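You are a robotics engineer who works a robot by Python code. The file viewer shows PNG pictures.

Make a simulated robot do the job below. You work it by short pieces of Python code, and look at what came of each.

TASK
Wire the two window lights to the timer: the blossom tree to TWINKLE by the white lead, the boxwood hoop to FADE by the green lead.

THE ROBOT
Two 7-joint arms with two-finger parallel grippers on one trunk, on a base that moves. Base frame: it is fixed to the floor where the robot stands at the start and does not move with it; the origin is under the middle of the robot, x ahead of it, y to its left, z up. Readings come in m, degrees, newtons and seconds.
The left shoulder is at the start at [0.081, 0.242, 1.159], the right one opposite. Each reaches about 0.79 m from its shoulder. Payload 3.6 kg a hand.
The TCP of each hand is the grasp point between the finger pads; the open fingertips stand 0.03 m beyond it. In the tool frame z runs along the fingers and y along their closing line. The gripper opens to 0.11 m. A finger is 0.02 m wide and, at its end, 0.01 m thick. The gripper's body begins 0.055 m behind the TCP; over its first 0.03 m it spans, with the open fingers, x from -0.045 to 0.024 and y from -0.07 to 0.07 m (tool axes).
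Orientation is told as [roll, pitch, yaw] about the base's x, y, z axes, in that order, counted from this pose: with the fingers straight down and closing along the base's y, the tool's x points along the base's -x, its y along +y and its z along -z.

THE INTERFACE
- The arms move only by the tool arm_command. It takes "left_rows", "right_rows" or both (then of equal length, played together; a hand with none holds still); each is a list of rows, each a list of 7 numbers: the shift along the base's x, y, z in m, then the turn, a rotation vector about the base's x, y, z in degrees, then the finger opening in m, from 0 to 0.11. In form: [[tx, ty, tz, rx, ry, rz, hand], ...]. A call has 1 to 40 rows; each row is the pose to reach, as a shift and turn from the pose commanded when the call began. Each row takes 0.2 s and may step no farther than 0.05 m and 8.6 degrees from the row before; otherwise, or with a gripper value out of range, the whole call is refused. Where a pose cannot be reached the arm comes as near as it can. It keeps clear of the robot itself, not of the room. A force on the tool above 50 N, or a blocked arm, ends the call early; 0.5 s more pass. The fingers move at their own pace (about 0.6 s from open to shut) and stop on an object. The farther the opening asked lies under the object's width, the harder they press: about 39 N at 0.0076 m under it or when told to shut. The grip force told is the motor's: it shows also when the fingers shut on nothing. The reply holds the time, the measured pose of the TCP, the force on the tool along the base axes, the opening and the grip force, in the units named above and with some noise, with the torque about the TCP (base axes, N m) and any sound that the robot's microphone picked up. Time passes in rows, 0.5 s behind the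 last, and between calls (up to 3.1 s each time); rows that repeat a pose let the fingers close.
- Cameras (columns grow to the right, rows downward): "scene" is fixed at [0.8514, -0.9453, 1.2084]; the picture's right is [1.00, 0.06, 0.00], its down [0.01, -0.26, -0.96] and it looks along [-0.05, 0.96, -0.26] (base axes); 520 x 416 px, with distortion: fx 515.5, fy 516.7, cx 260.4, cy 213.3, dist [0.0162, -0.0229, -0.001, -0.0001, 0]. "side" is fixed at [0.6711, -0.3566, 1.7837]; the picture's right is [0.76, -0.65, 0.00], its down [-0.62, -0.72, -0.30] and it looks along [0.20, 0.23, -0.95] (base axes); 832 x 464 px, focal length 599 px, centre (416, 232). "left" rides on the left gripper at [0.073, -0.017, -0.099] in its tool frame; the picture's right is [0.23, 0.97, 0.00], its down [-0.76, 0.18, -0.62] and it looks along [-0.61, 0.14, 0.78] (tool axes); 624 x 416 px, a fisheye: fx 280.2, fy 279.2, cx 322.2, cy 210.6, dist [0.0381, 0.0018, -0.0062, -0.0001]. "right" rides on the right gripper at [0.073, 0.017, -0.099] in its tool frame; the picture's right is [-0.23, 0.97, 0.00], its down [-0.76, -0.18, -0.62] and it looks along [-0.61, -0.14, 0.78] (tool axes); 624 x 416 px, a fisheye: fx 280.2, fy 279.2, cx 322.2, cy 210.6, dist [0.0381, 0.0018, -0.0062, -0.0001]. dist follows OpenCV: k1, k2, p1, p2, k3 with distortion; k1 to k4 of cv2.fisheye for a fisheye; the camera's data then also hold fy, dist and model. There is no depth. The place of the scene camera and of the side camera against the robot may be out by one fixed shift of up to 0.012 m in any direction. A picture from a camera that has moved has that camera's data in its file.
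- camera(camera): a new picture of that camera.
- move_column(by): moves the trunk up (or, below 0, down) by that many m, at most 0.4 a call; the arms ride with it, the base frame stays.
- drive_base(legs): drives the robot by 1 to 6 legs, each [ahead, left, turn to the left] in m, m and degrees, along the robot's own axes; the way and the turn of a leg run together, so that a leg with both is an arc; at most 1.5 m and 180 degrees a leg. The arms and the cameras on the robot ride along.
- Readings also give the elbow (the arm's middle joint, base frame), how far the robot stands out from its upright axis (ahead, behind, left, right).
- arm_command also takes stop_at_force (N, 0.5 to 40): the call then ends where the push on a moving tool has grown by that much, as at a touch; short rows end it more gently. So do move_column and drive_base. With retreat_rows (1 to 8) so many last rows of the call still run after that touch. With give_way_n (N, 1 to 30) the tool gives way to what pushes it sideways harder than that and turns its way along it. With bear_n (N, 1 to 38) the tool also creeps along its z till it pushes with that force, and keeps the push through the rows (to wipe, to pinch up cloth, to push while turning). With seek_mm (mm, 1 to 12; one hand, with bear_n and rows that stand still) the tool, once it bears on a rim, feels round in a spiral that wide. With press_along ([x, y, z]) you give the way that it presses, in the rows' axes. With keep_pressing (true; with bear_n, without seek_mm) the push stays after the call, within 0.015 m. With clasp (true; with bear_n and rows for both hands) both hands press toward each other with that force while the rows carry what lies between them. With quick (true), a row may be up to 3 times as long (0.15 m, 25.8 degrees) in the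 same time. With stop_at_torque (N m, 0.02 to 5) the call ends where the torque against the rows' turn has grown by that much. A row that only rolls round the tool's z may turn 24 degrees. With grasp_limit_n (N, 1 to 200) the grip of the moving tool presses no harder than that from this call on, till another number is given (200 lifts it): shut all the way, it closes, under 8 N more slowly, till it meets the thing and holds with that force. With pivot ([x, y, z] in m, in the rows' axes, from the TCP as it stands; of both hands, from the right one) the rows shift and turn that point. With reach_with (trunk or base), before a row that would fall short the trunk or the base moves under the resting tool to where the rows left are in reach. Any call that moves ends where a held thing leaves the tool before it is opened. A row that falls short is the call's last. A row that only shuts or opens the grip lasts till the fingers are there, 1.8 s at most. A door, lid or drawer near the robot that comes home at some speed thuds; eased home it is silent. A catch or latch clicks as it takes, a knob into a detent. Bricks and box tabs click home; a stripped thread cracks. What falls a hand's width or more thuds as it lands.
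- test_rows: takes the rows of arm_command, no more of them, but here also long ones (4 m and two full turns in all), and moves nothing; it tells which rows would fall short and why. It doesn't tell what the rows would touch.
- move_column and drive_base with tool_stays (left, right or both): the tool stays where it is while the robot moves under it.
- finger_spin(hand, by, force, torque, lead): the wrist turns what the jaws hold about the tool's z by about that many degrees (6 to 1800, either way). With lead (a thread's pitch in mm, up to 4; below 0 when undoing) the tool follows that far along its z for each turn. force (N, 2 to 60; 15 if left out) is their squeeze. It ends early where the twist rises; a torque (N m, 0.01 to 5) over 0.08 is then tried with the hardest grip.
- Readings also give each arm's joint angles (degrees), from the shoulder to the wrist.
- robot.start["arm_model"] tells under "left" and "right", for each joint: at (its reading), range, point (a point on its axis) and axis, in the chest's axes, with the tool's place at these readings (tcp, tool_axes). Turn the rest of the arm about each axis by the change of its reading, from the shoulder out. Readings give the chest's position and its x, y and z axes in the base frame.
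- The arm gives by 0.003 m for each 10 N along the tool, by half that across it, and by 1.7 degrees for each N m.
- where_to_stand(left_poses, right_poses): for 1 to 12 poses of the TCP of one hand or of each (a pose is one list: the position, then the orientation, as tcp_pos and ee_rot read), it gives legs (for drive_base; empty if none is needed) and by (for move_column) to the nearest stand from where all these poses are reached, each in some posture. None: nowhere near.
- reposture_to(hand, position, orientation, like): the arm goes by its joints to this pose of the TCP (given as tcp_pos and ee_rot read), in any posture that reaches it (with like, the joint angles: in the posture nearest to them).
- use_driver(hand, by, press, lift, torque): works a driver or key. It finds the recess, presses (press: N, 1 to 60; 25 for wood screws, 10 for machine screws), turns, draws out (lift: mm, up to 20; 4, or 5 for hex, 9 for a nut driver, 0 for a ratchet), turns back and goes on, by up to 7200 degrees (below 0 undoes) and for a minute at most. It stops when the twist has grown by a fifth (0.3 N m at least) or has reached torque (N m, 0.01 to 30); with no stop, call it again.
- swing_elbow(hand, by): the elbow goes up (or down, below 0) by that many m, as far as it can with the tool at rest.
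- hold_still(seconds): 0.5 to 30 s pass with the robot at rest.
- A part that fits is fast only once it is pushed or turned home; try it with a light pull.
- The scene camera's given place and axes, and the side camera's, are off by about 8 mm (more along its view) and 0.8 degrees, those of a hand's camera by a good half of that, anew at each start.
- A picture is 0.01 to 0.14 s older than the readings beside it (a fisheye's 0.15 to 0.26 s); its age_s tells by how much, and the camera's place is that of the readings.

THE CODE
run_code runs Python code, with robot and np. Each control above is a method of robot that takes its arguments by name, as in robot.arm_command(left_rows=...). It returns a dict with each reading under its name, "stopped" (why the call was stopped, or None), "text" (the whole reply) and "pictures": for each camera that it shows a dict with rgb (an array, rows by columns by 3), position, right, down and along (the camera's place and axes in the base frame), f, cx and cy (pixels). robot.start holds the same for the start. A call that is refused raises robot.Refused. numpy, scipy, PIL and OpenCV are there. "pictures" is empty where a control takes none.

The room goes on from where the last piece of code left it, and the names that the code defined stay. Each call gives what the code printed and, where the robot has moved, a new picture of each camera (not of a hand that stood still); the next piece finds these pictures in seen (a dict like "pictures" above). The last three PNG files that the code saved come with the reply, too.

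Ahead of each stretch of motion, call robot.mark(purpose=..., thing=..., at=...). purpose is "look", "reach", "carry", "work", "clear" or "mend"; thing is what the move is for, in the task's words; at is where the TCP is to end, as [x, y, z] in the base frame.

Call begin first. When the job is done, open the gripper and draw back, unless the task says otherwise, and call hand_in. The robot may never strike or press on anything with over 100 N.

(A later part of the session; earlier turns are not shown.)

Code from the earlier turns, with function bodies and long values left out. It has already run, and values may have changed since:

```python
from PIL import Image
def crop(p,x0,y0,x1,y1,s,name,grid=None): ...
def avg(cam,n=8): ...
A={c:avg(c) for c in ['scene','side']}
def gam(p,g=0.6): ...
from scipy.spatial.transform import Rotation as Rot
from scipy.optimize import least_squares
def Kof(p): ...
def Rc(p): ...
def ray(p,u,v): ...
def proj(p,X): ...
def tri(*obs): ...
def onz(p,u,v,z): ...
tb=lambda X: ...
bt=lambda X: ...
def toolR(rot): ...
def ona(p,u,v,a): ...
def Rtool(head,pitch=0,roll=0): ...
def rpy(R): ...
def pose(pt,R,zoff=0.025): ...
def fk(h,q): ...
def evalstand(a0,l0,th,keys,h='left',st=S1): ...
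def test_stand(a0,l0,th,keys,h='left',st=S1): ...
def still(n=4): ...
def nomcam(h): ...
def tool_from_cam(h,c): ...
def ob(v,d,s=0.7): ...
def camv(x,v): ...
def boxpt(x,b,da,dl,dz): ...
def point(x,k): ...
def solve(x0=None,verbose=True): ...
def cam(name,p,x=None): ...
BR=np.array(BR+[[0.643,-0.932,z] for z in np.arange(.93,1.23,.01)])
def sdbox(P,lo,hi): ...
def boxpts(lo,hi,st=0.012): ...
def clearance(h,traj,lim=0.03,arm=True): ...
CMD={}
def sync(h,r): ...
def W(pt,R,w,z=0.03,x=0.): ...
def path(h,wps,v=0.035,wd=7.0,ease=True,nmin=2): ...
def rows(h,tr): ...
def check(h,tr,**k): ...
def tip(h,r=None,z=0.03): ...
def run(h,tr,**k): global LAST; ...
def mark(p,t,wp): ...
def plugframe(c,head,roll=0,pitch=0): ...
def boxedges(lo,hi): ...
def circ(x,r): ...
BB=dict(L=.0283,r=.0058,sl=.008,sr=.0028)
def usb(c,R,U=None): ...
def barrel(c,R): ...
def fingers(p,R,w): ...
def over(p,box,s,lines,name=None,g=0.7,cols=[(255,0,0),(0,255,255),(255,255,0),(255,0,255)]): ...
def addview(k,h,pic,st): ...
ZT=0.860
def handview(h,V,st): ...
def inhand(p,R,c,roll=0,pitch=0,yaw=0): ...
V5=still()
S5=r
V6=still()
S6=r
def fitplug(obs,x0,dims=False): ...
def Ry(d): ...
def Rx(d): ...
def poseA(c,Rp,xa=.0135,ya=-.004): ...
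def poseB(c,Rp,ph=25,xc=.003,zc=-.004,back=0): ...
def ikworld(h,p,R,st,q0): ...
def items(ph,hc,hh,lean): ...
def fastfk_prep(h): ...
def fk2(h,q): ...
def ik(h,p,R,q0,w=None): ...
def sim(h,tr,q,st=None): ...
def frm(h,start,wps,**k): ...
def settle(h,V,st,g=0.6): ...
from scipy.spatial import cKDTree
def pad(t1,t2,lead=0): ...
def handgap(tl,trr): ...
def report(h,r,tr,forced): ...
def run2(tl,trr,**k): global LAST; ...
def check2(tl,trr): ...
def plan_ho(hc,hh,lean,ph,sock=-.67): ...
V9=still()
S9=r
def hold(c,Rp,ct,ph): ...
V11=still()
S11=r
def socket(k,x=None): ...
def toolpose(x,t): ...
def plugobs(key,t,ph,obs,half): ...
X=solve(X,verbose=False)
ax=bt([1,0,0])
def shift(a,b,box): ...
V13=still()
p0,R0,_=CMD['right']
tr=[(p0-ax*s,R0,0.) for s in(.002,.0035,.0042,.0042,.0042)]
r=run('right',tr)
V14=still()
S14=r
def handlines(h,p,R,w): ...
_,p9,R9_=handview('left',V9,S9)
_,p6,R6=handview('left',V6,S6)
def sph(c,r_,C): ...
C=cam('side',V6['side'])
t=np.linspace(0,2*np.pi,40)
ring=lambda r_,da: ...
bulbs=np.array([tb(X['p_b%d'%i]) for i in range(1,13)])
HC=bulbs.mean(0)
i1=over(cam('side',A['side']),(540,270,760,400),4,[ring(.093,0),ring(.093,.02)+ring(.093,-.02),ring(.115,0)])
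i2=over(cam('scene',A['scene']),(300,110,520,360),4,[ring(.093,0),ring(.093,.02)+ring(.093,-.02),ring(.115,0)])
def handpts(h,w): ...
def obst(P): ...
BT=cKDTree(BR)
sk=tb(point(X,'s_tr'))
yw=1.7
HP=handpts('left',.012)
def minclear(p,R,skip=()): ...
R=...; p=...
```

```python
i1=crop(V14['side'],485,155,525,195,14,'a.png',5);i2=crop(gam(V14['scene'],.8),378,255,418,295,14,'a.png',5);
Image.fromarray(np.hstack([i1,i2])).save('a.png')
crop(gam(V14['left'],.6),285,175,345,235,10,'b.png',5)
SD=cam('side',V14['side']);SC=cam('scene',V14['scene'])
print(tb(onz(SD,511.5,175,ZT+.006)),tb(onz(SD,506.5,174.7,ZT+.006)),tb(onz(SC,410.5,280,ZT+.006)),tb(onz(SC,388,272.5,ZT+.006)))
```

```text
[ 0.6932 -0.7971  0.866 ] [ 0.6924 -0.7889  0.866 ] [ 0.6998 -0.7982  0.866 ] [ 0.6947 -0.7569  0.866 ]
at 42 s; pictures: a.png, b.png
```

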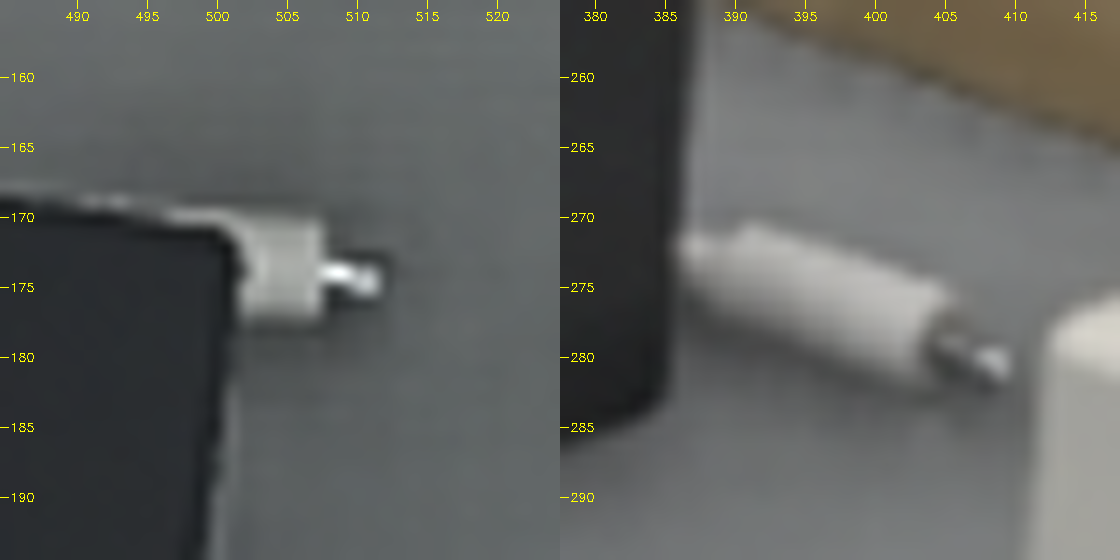

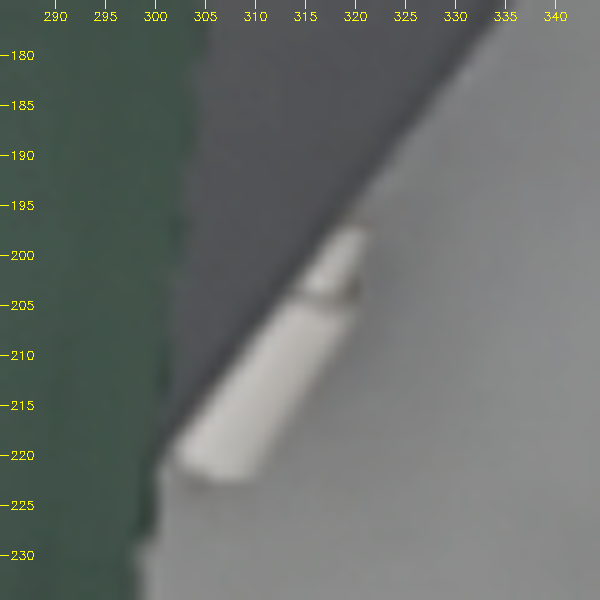

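```python
settle('left',V14,S14);settle('right',V14,S14,g=0)
wbc=np.array([.6925,-.776,ZT+.006]);hd=-84
def posebar(c,hd,ph,roll,back=.0075,zt=.0255):
    R=Rtool(hd,ph,roll);a=np.array([np.cos(np.radians(hd)),np.sin(np.radians(hd)),0]);return W(c-a*back,R,0,z=zt)[:2]
for ph,ro in[(-2,-6),(-2,-3),(0,-5),(2,-6)]:
    p,R=posebar(wbc,hd,ph,ro)
    t=path('left',[(p-R[:,2]*.06,R,.022),(p,R,.021)]);print(ph,ro,robot.test_rows(left_rows=rows('left',t))['text']);clearance('left',t)
```

```text
offset mm [-0.2  0.3 -0.2] deg [-0.34  0.19  0.3 ]
offset mm [ 0.5 -0.3 -0.2] deg [ 0.05 -0.06  0.1 ]
-2 -6 every row is in reach
model joints [ 73.   5. -82.  26. 107. -95. -13.] elbow [ 0.5  -0.6   1.17]
clearance {('finger', 'timer'): (0.0012, 6), ('finger', 'table'): (-0.001, 6), ('body', 'timer'): (0.0134, 6)}
-2 -3 every row is in reach
model joints [ 72.   9. -83.  36. 103. -93.  -7.] elbow [ 0.5  -0.58  1.17]
clearance {('finger', 'timer'): (-0.0001, 6), ('finger', 'table'): (0.0001, 6), ('body', 'timer'): (0.0111, 6)}
0 -5 every row is in reach
model joints [ 72.   9. -81.  34. 105. -93. -10.] elbow [ 0.5  -0.58  1.16]
clearance {('finger', 'timer'): (0.0007, 6), ('finger', 'table'): (-0.0003, 6), ('body', 'timer'): (0.0119, 6)}
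2 -6 every row is in reach
model joints [ 72.  10. -80.  35. 106. -92. -11.] elbow [ 0.5  -0.58  1.16]
clearance {('finger', 'timer'): (0.001, 6), ('finger', 'table'): (-0.001, 6), ('body', 'timer'): (0.0116, 6)}
at 42 s; pictures: scene, side
```

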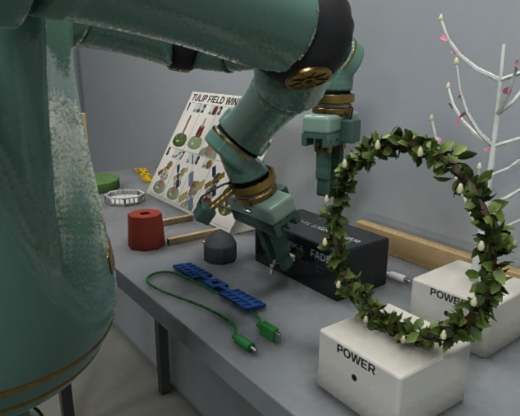

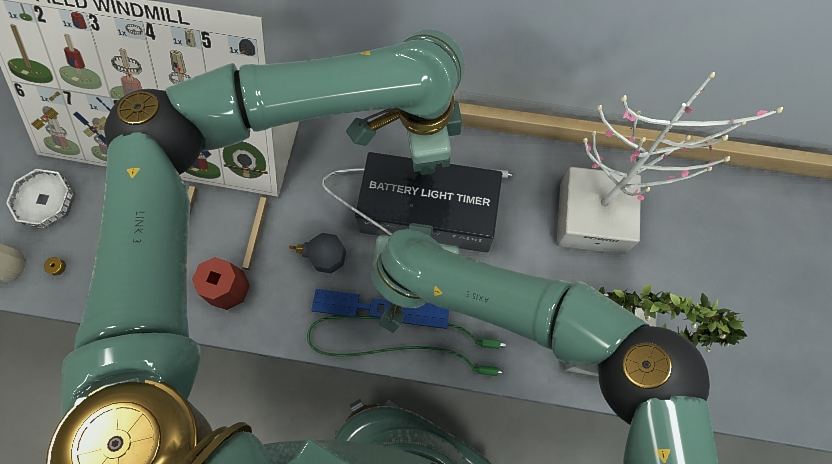

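```python
pG,RG=posebar(wbc+[.0025,0,0],hd,-2,-6,zt=.027)
preL=(pG-RG[:,2]*.05,RG,.024)
p0,R0,_=CMD['right'];p0=p0+ax*.0006
restR=W([.375,-.965,1.19],Rtool(-22,0,0),.032)
trr=[(p0,R0,.030)]+frm('right',(p0,R0,.030),[(p0-R0[:,2]*.045,R0,.030),W([.46,-.72,1.04],Rtool(-10,12,3),.032),W([.41,-.85,1.17],Rtool(-20,3,3),.032),restR],v=.035)
tl=[tuple(CMD['left'])]*3+path('left',[W([.69,-.755,.965],Rtool(-81,0,-3),.026),preL],v=.02)
check2(tl,trr)
```

```text
16 rows; every row is in reach
model joints [  77.    9.  -81.   35.  111. -102.   -5.] elbow [ 0.51 -0.59  1.19]
clearance {('finger', 'timer'): (0.0073, 10), ('wrist', 'wall'): (0.0281, 15), ('forearm', 'wall'): (0.0281, 15)}
model joints [ 123.   40.  -96.  120. -100.  109. -136.] elbow [ 0.2  -1.19  1.4 ]
clearance {('finger', 'table'): (0.0283, 0), ('finger', 'timer'): (0.0111, 0)}
hands (np.float64(0.0673), 'body', 'body', 2)
at 42 s; pictures: scene, side
```

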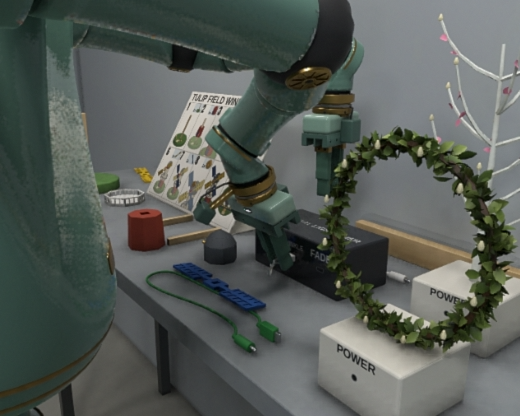

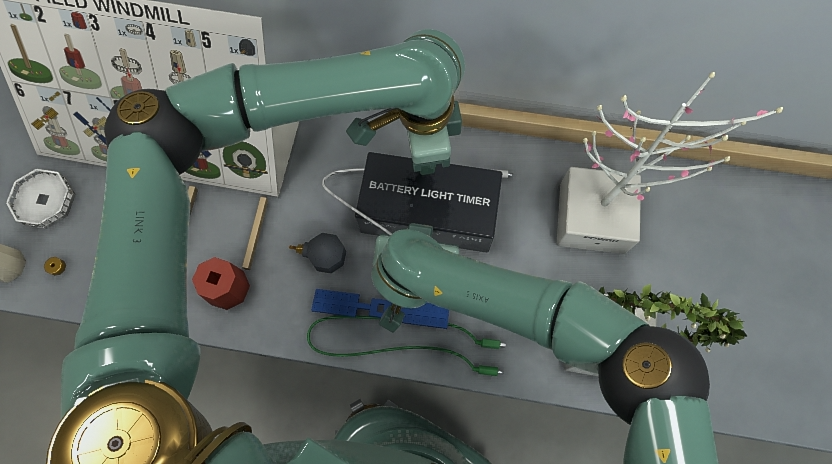

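```python
trr=[(p0,R0,0.0)]+trr
tl=[tuple(CMD['left'])]*4+path('left',[W([.697,-.755,.965],Rtool(-81,0,-4),.026),preL],v=.02)
mark('reach','white lead, round plug',preL)
r=run2(tl,trr)
V15=still();S15=r
L15,pl,Rl=handview('left',V15,S15)
over(L15,(270,90,390,200),8,[barrel(*plugframe(wbc,hd)),fingers(pl,Rl,.024)],'a.png')
crop(gam(V15['scene'],.7),230,200,350,310,8,'b.png',10)
```

```text
t 45.7 stopped None
left tips [ 0.6969 -0.7685  0.9123] err mm [-2.4  1.4 -0.4] deg [-0.3 -0.1  0.3] | F [ 0.4 -0.5 -0.3] M [-0.03 -0.03  0.05] | w 0.024 0.1 | elbow [ 0.51 -0.58  1.19] [76.8, 10.1, -80.7, 37.2, 110.4, -102.4, -4.0]
right tips [ 0.3738 -0.9647  1.1888] err mm [-1.3  0.1 -1.2] deg [ 0.4 -0.1  0.3] | F [-0.4 -1.2 -0.1] M [0.02 0.02 0.02] | w 0.0316 0.1 | elbow [ 0.19 -1.2   1.4 ] [123.6, 40.0, -97.5, 120.0, -99.2, 107.7, -135.9]
   > left joints allow a turn about the tool's z of: [170.0, -180.0]
   > right joints allow a turn about the tool's z of: [330.0, -30.0]
at 46 s; pictures: scene, right, left, side, a.png, b.png
```

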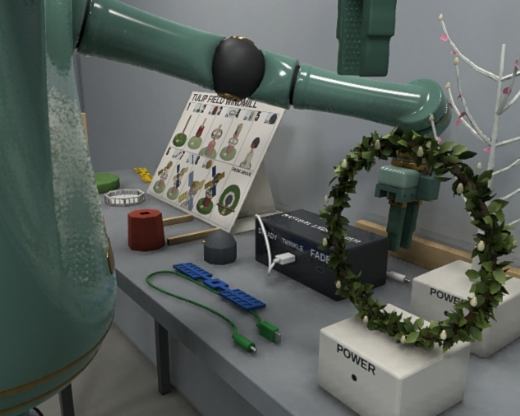

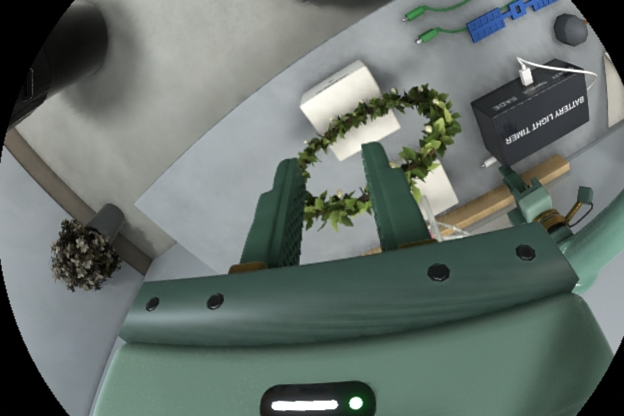

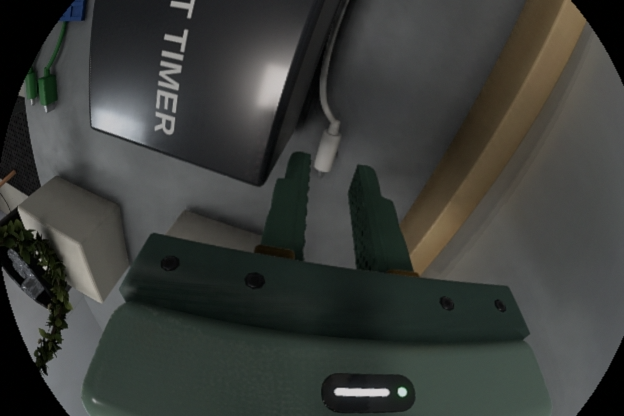

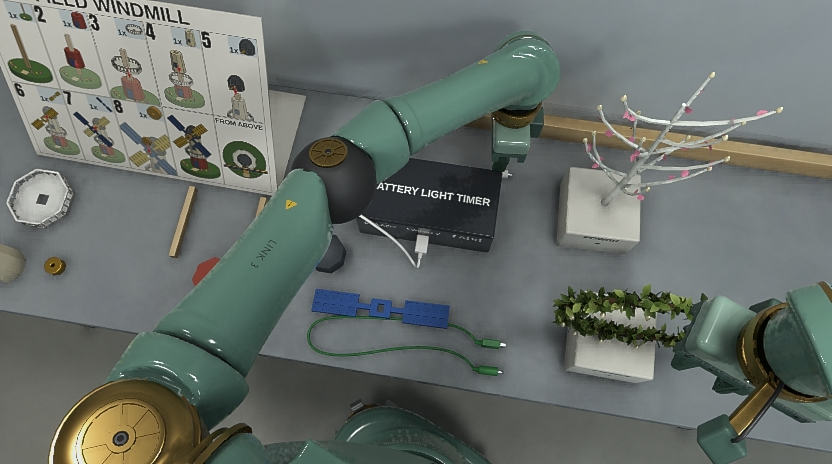

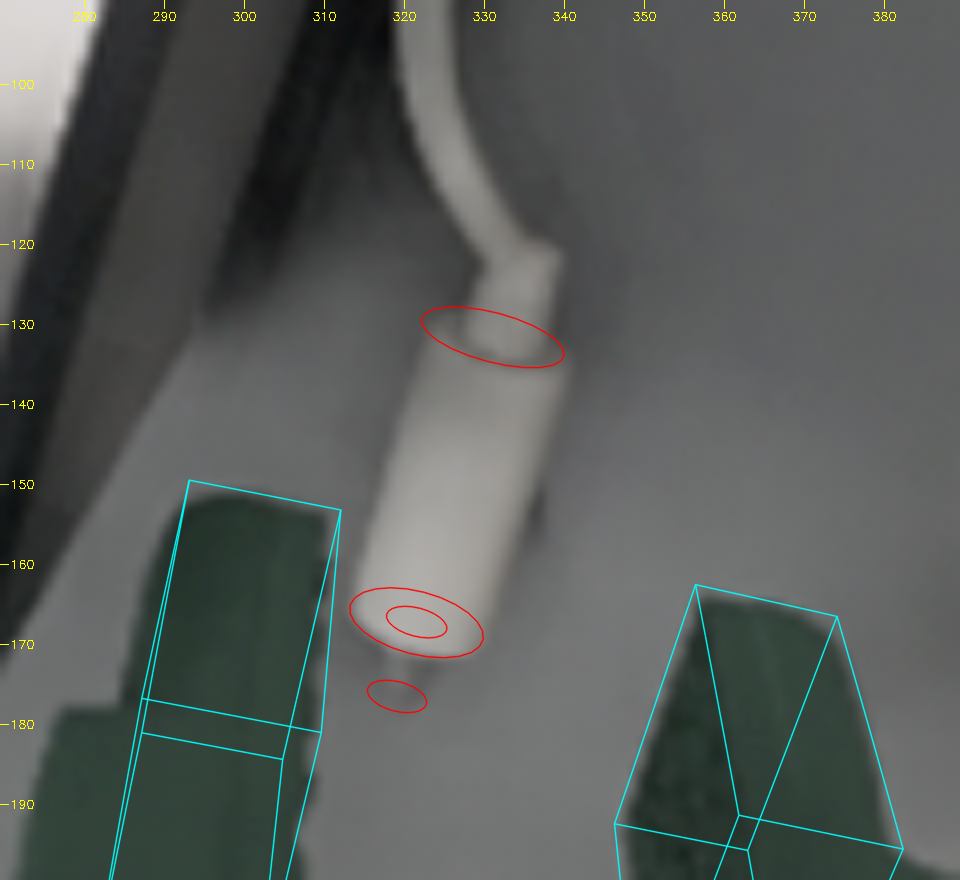

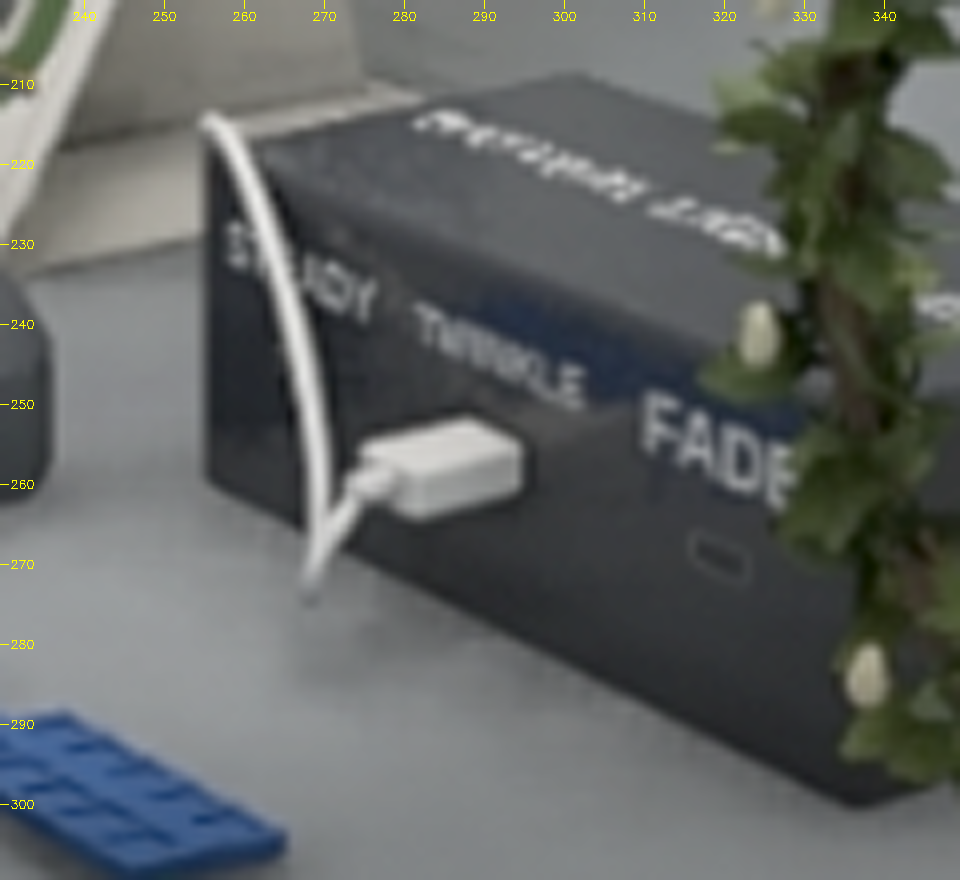

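```python
settle('left',V15,S15,g=.9);settle('right',V15,S15)
wbc=np.array([.6929,-.776,ZT+.006])
pG,RG=posebar(wbc+[.0025,0,0],hd,-2,-6,back=.007,zt=.027)
tr=path('left',[(pG-RG[:,2]*.02,RG,.021),(pG,RG,.021)],v=.018)+[(pG,RG,.021),(pG,RG,0.)]
check('left',tr)
mark('reach','white lead, round plug',tr[-1])
r=run('left',tr,grasp_limit_n=200)
V16=still();S16=r
L16,pl,Rl=handview('left',V16,S16)
BB.update(L=.0278,r=.006,sl=.008)
over(L16,(280,105,390,225),8,[barrel(*inhand(pl,Rl,[-.007,0,.0268],0,2)),fingers(pl,Rl,.0115)],'a.png')
```

```text
offset mm [-2.7  1.4 -0.6] deg [-0.23  0.02  0.37]
offset mm [-1.3 -0.4 -1.8] deg [0.42 0.1  0.33]
6 rows; every row is in reach
model joints [ 74.   2. -81.  20. 106. -95. -16.] elbow [ 0.49 -0.62  1.17]
clearance {('finger', 'timer'): (0.0044, 4), ('finger', 'table'): (0.0005, 3), ('body', 'timer'): (0.0149, 3)}
t 47.5 stopped None | tips [ 0.6949 -0.769   0.8646] err mm [0.6 0.2 1.6] deg [-0.4  0.2  0.2] | F [-0.1 -0.6  0.2] M [0.02 0.04 0.02] | w 0.0115 38.9 | elbow [ 0.49 -0.62  1.17] [73.6, 1.6, -79.8, 19.1, 105.7, -94.6, -16.7]
   > left joints allow a turn about the tool's z of: [150.0, -190.0]
at 48 s; pictures: scene, left, side, a.png
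```

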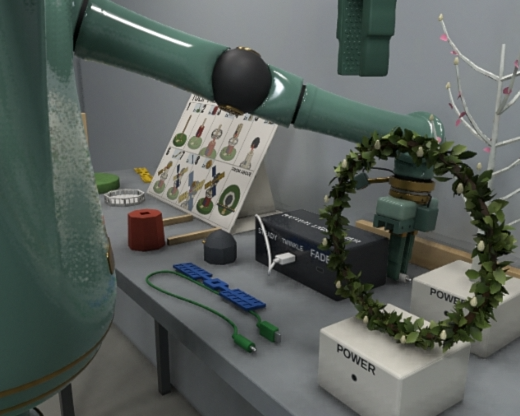

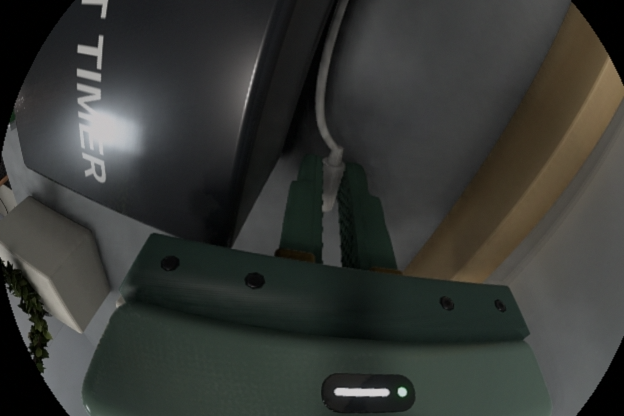

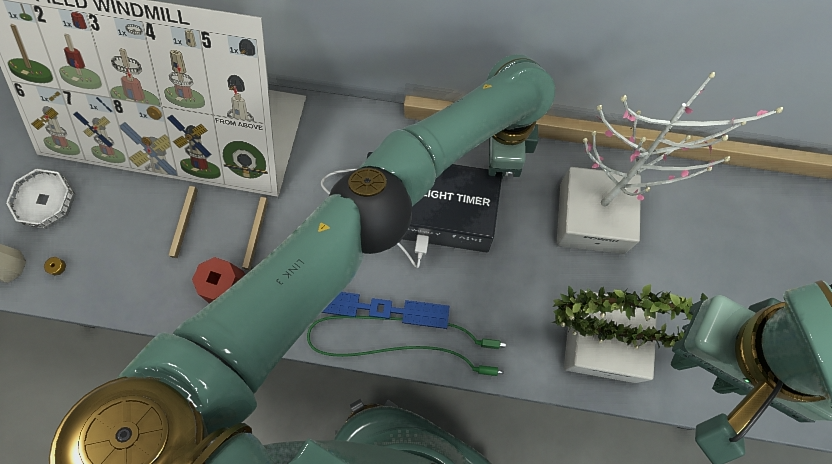

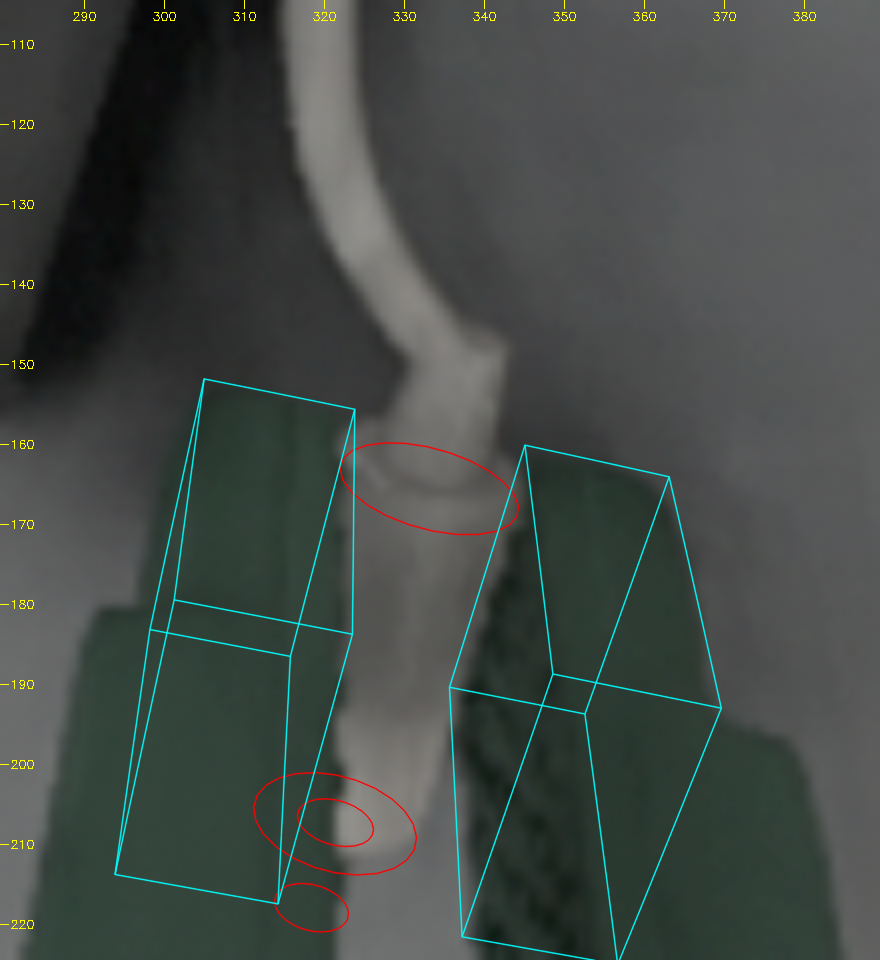

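```python
settle('left',V16,S16)
CB=np.array([-.0063,0,.028])
def HB(c,hd,lean,ph=-2,ct=None):
    R=Rtool(hd,ph,lean);return (bt(c)-R@(CB if ct is None else ct),R,0.)
w3=HB([.575,-.79,.985],-10,-38)
tr=path('left',[HB([.703,-.773,.93],-84,-6),HB([.69,-.75,1.03],-72,-6),HB([.62,-.75,1.04],-38,-20),w3],v=.03)
check('left',tr)
t2=frm('left',w3,[HB([.556,-.87,.93],1.7,-54),HB([.556,-.935,.898],1.7,-57),HB([.574,-.935,.898],1.7,-57)],v=.02)
print(robot.test_rows(left_rows=rows('left',tr+t2))['text']);clearance('left',tr+t2)
print(handgap(tr,[tuple(CMD['right'])]*len(tr)))
```

```text
offset mm [ 0.7 -0.5  1.3] deg [-0.32  0.22  0.19]
17 rows; every row is in reach
model joints [ 66.  45. -75. 101. 108. -66.  76.] elbow [ 0.5  -0.39  1.17]
clearance {('finger', 'table'): (0.0188, 0), ('finger', 'timer'): (0.0181, 0), ('wrist', 'wall'): (0.0249, 2), ('forearm', 'wall'): (0.0249, 2), ('body', 'wall'): (0.0277, 2)}
every row is in reach
model joints [ 51.  22. -72.  78.  92. -33.  62.] elbow [ 0.47 -0.49  1.08]
clearance {('finger', 'table'): (0.0188, 0), ('finger', 'timer'): (0.0181, 0), ('wrist', 'wall'): (0.0249, 2), ('forearm', 'wall'): (0.0249, 2), ('body', 'wall'): (0.0277, 2), ('body', 'timer'): (-0.0033, 23), ('finger', 'treebase'): (0.008, 27), ('neck', 'timer'): (0.0189, 24), ('cam', 'hoop'): (0.0142, 25), ('body', 'treebase'): (0.0215, 26), ('wrist', 'timer'): (0.0298, 26), ('forearm', 'timer'): (0.0299, 27)}
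(np.float64(0.2518), 'body', 'finger', 16)
at 48 s; pictures: scene, side
```

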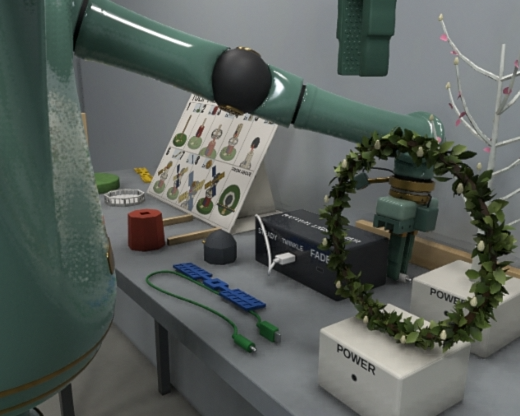

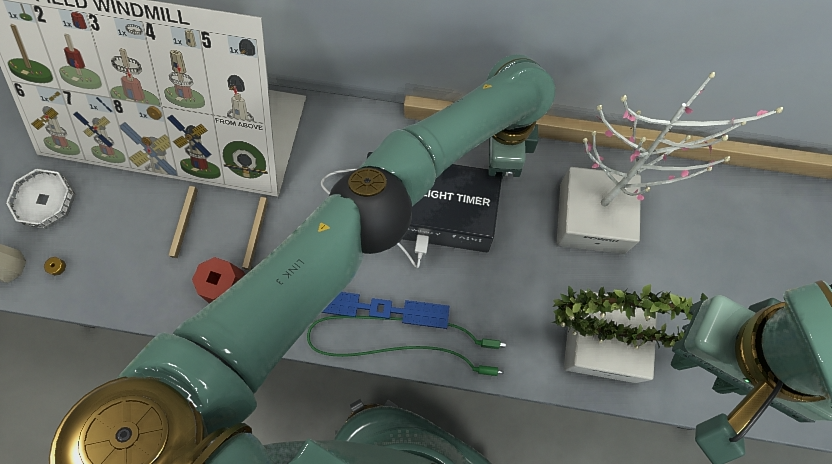

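```python
mark('carry','white lead, round plug to the blossom tree',w3)
r=run('left',tr)
V17=still();S17=r
L17,pl,Rl=handview('left',V17,S17)
over(L17,(280,105,390,225),8,[barrel(*inhand(pl,Rl,CB,0,2))],'a.png')
crop(gam(V17['scene'],.7),220,120,440,310,5,'b.png',20)
```

```text
t 51.3 stopped None | tips [ 0.5717 -0.7925  0.9846] err mm [ 3.1 -2.4  0.9] deg [-0.3  0.1  0.1] | F [ 0.5  0.6 -0.1] M [ 0.01 -0.01 -0.02] | w 0.0114 38.8 | elbow [ 0.5  -0.39  1.18] [68.9, 45.1, -77.8, 100.5, 109.3, -63.3, 74.9]
   > left joints allow a turn about the tool's z of: [250.0, -100.0]
at 51 s; pictures: scene, left, side, a.png, b.png
```

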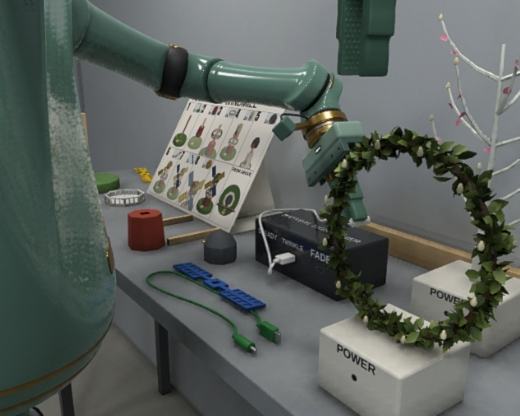

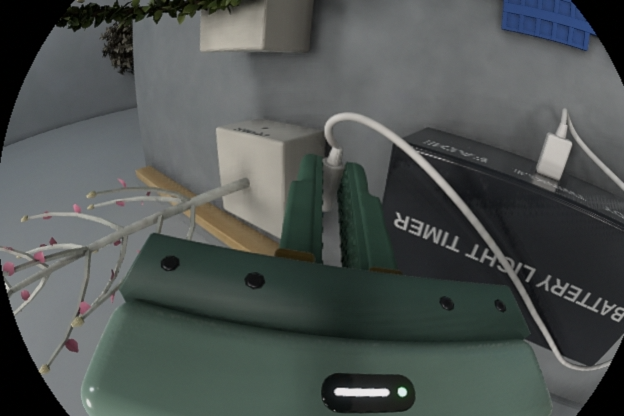

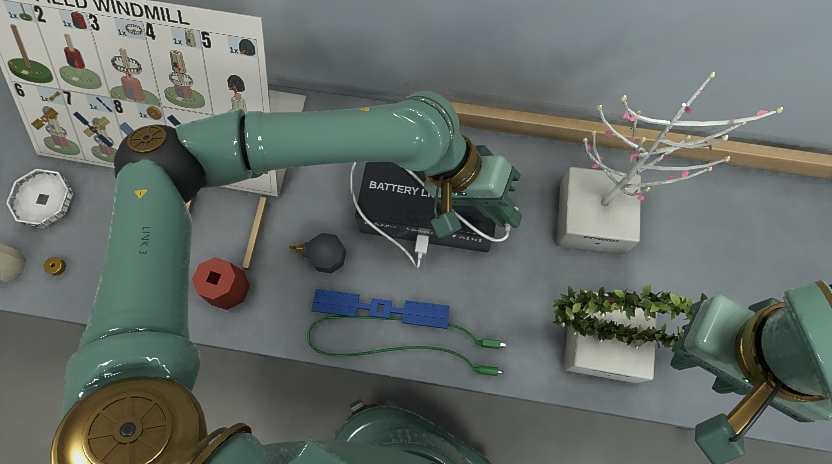

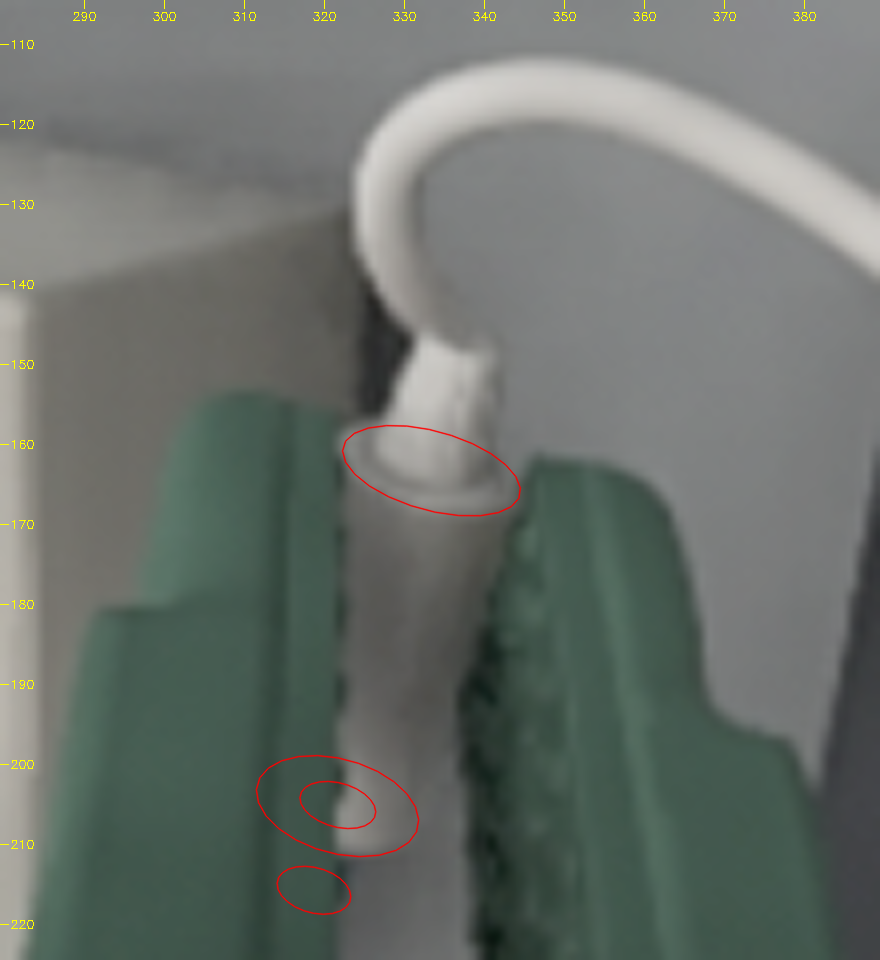

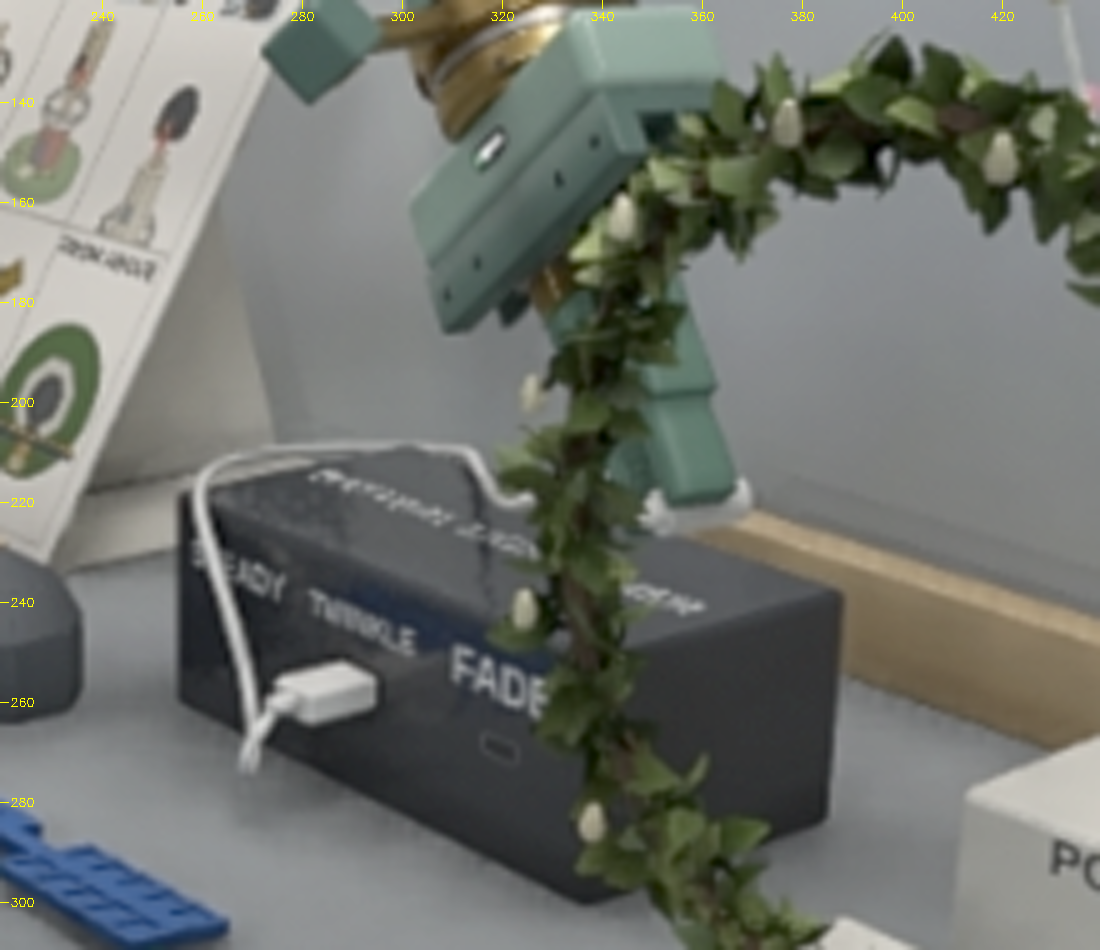

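```python
settle('left',V17,S17)
sk=tb(point(X,'s_tr'));axp=np.array([np.cos(np.radians(1.7)),np.sin(np.radians(1.7)),0])
LE=-58;Rt_=Rtool(1.7,-2,LE);yt=tb(Rt_[:,1]);zt_=tb(Rt_[:,2])
cpre=sk-axp*(.0139+.008+.008)-yt*.006
pre=HB(cpre,1.7,LE)
tr=path('left',[HB(cpre-zt_*.08+[0,0,.008],0,-54),HB(cpre-zt_*.035+[0,0,.002],1.7,LE),pre],v=.022,wd=5)
check('left',tr)
```

```text
offset mm [ 2.1 -2.5  0.9] deg [-0.15  0.07  0.22]
9 rows; every row is in reach
model joints [ 52.  23. -75.  81.  87. -30.  67.] elbow [ 0.47 -0.49  1.08]
clearance {('body', 'timer'): (0.0065, 6), ('finger', 'treebase'): (0.024, 8), ('neck', 'timer'): (0.0252, 7), ('cam', 'hoop'): (0.0117, 8), ('body', 'treebase'): (0.0233, 8)}
at 51 s; pictures: scene, side
```

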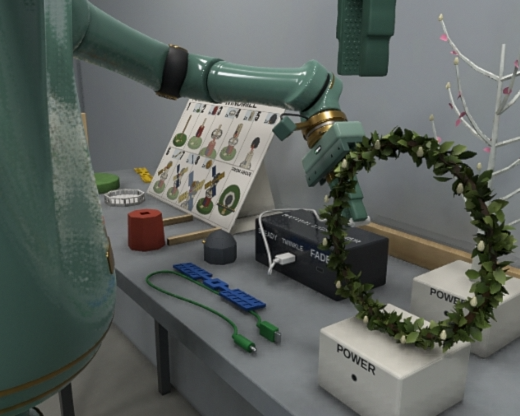

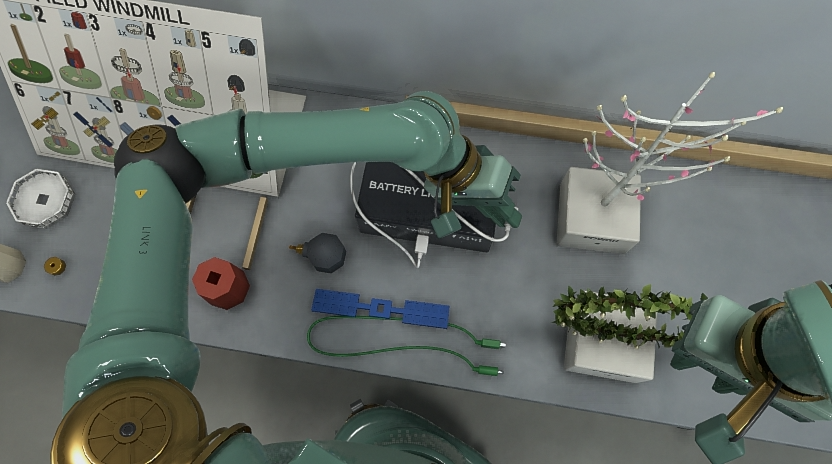

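```python
tr=path('left',[HB(cpre-zt_*.08+[0,0,.022],0,-54),HB(cpre-zt_*.03+[.002,0,.012],1.7,LE),pre],v=.02,wd=5)
clearance('left',tr)
mark('carry','white lead, round plug to the blossom tree',pre)
r=run('left',tr)
V18=still();S18=r
L18,pl,Rl=handview('left',V18,S18)
def hole(k,yw,r_=.0035):
    c,R=plugframe(tb(point(X,k)),yw);return [bt(circ(0,r_)@R.T+c)]
pg=inhand(pl,Rl,CB,0,2);print(pg[0],pg[1][:,0])
i1=over(L18,(295,145,365,245),8,[barrel(*pg),hole('s_tr',1.7)]);i2=crop(gam(V18['left'],.7),295,145,365,245,8,'a.png',10)
Image.fromarray(np.hstack([i1,i2])).save('a.png')
over(cam('side',V18['side']),(560,215,630,285),12,[barrel(*pg),hole('s_tr',1.7)],'b.png')
over(cam('scene',V18['scene']),(400,280,470,340),12,[barrel(*pg),hole('s_tr',1.7)],'c.png')
```

```text
model joints [ 52.  23. -75.  81.  87. -30.  67.] elbow [ 0.47 -0.49  1.08]
clearance {('body', 'timer'): (0.0131, 7), ('finger', 'treebase'): (0.0227, 7), ('cam', 'hoop'): (0.0117, 9), ('body', 'treebase'): (0.0233, 9), ('neck', 'timer'): (0.0253, 9)}
t 53.7 stopped None | tips [ 0.5518 -0.9415  0.9009] err mm [-0.  -0.3 -1.6] deg [-0.1  0.2  0.4] | F [ 0.3 -0.6 -0.8] M [ 0.01 -0.02 -0.01] | w 0.0114 38.9 | elbow [ 0.47 -0.49  1.08] [51.4, 23.5, -74.7, 81.2, 86.4, -29.7, 67.4]
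   > left joints allow a turn about the tool's z of: [240.0, -100.0]
[ 0.5578 -0.9397  0.9018] [ 0.9993  0.0368 -0.0045]
at 54 s; pictures: scene, left, side, a.png, b.png, c.png
```

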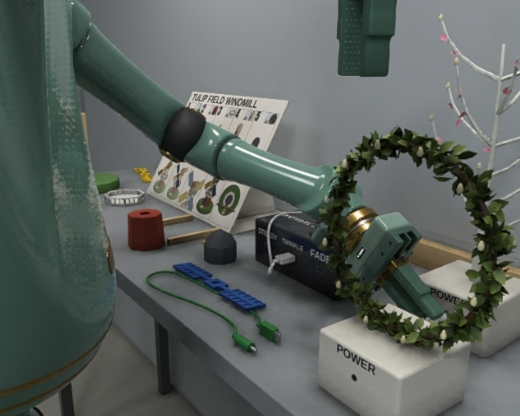

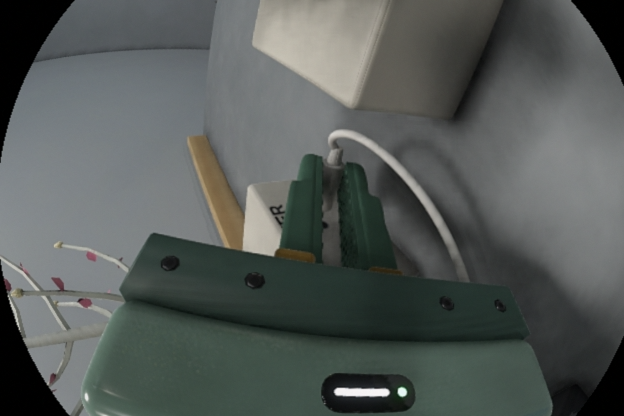

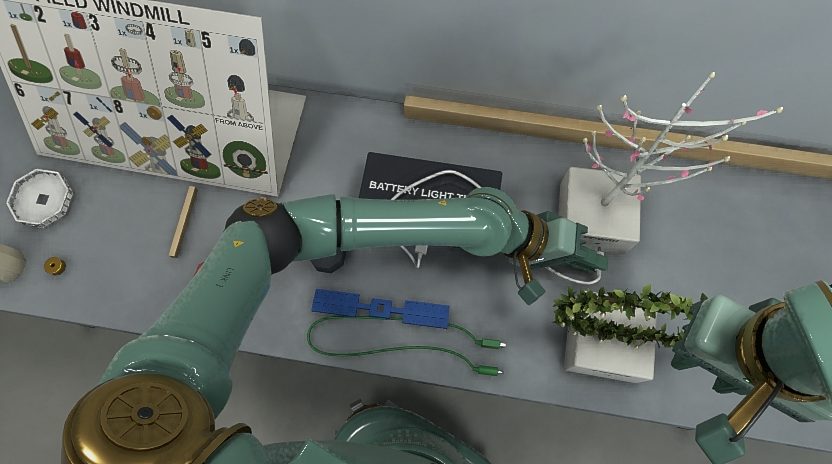

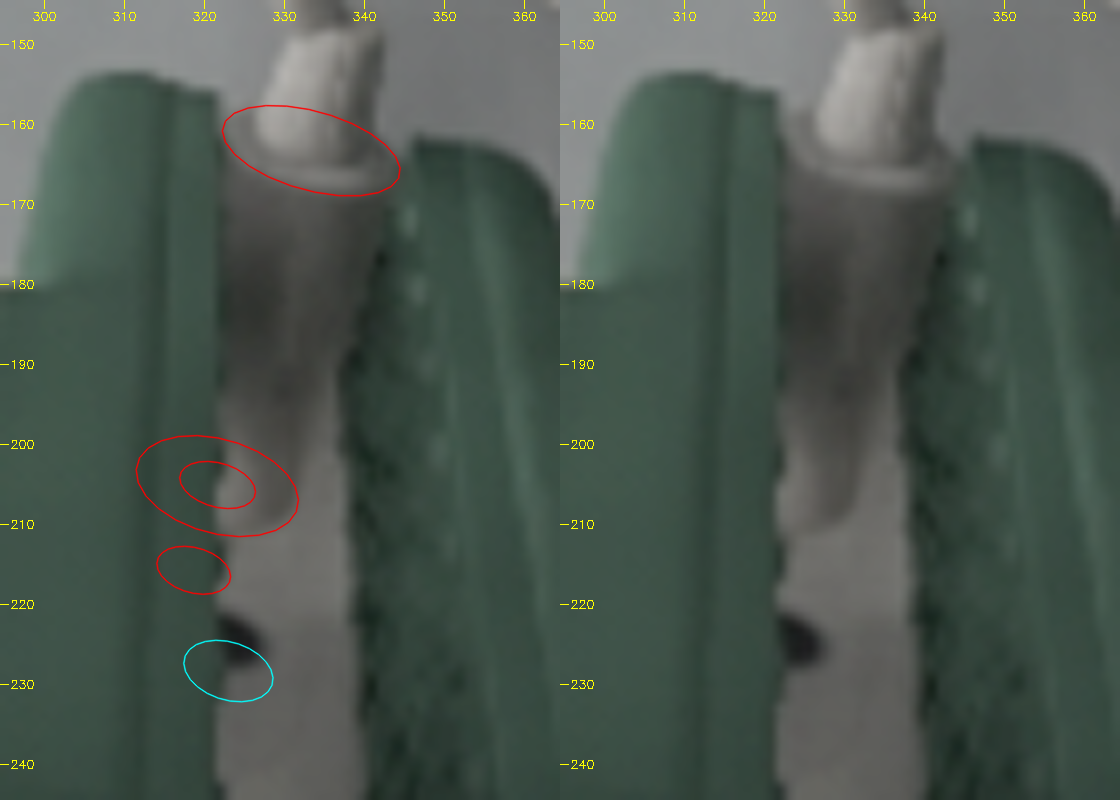

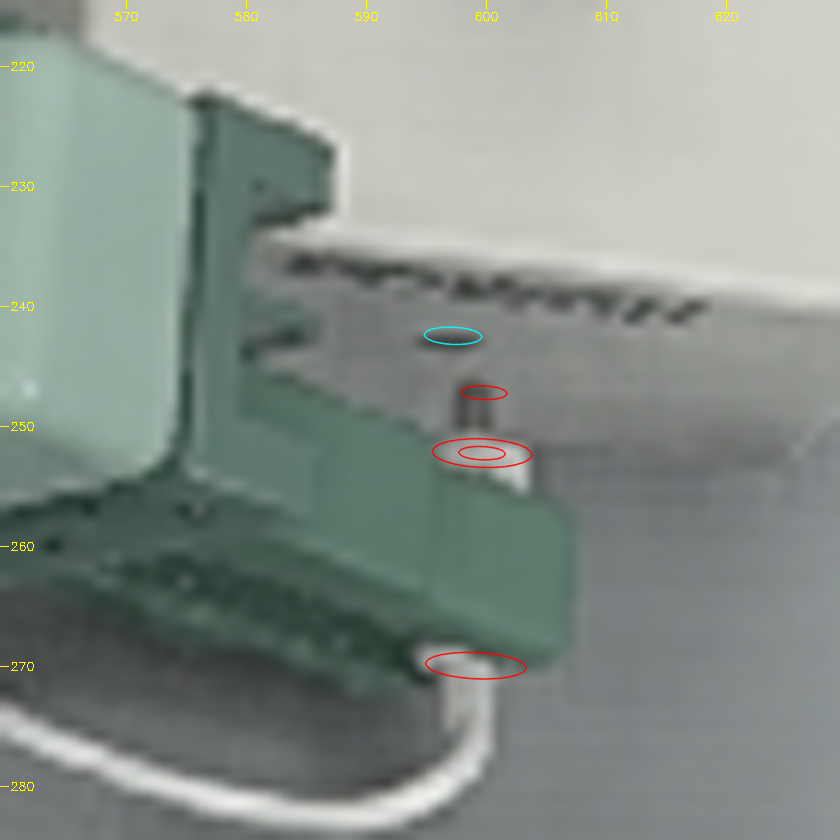

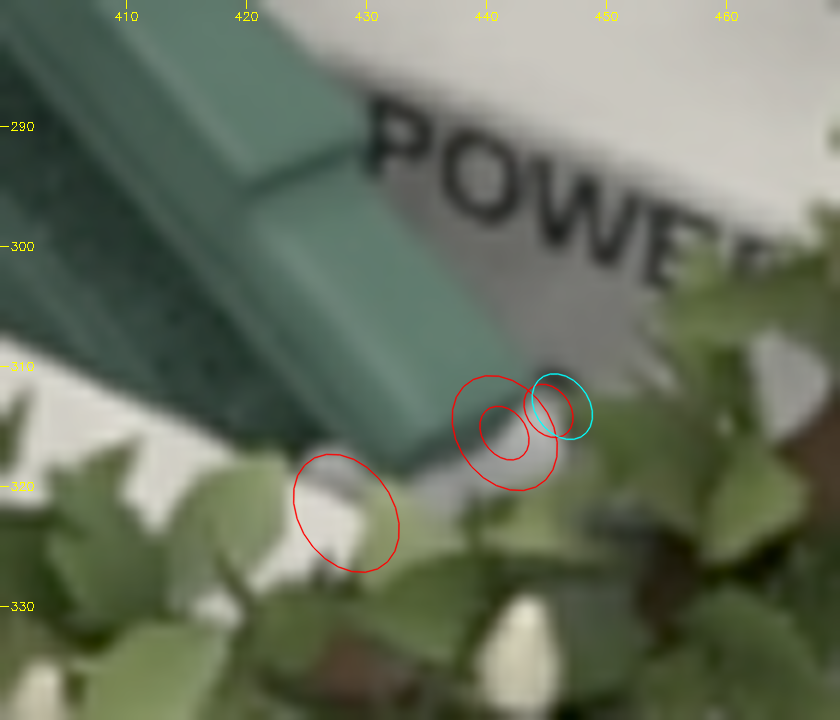

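```python
SD=cam('side',V18['side']);SC=cam('scene',V18['scene'])
def jac(C,P): return np.array([(proj(C,bt(P+e*.001))[0]-proj(C,bt(P))[0]) for e in np.eye(3)]).T  # px per mm
tipP=pg[0]+pg[1][:,0]*.0219;rayd=pg[0]-tb(L18['position']);rayd/=np.linalg.norm(rayd)
def f(z):
    d,t=z[:3],z[3];dp=d+rayd*t
    return np.r_[(-jac(L18,sk)@d-[-1.0,-3.7])/.5,(jac(SD,tipP)@dp-[-.1,-1.0])/.35,(jac(SC,tipP)@dp-[.9,-.2])/.5,d/1.5,t/1.2]
rs=least_squares(f,np.zeros(4));print(rs.x,rs.fun.round(1),np.sqrt(np.diag(np.linalg.inv(rs.jac.T@rs.jac))))
tipT=tipP+(rs.x[:3]+rayd*rs.x[3])/1000;d=sk-tipT;gap=d@axp;lat=d-axp*gap;print('gap',gap,'lateral',lat)
```

```text
[ 1.8244  1.1241 -0.3945  0.9454] [ 0.5  0.9 -0.9 -0.9 -0.5  0.4  1.2  0.7 -0.3  0.8] [0.6356 0.574  0.5883 0.9224]
gap 0.005872486697977745 lateral [-0.0001  0.0028 -0.0025]
at 54 s; pictures: none, as the robot has not moved
```

```python
p0,R0,_=CMD['left'];axb=bt(axp);latb=bt(lat)
tr=[(p0+latb*.7+axb*.0005,R0,0.),(p0+latb+axb*.002,R0,0.)]+[(p0+latb+axb*s,R0,0.) for s in np.arange(.0035,gap+.008+.0036,.001)]
mark('work','white lead, round plug into the blossom tree',tr[-1])
r=run('left',tr,stop_at_force=12)
V19=still();S19=r
print('tree',shift(V18['side'],V19['side'],(600,165,650,235)))
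i1=crop(gam(V19['left'],.7),295,145,365,245,8,'a.png',10);i2=crop(V19['side'],570,215,630,285,11,'a.png',10)
Image.fromarray(np.hstack([i1[:770],i2])).save('a.png')
```

```text
t 57.2 stopped None | tips [ 0.5623 -0.9384  0.8976] err mm [-5.5 -0.4 -2.5] deg [-0.1  0.4 -0.3] | F [-9.9  0.7  0.3] M [ 0.01  0.19 -0.23] | w 0.0114 38.6 | elbow [ 0.47 -0.49  1.08] [51.5, 23.0, -73.3, 78.0, 93.7, -31.5, 60.2]
   > left joints allow a turn about the tool's z of: [230.0, -160.0]
tree (array([-0.04, -0.04], dtype=float32), 0.997)
at 57 s; pictures: scene, left, side, a.png
```

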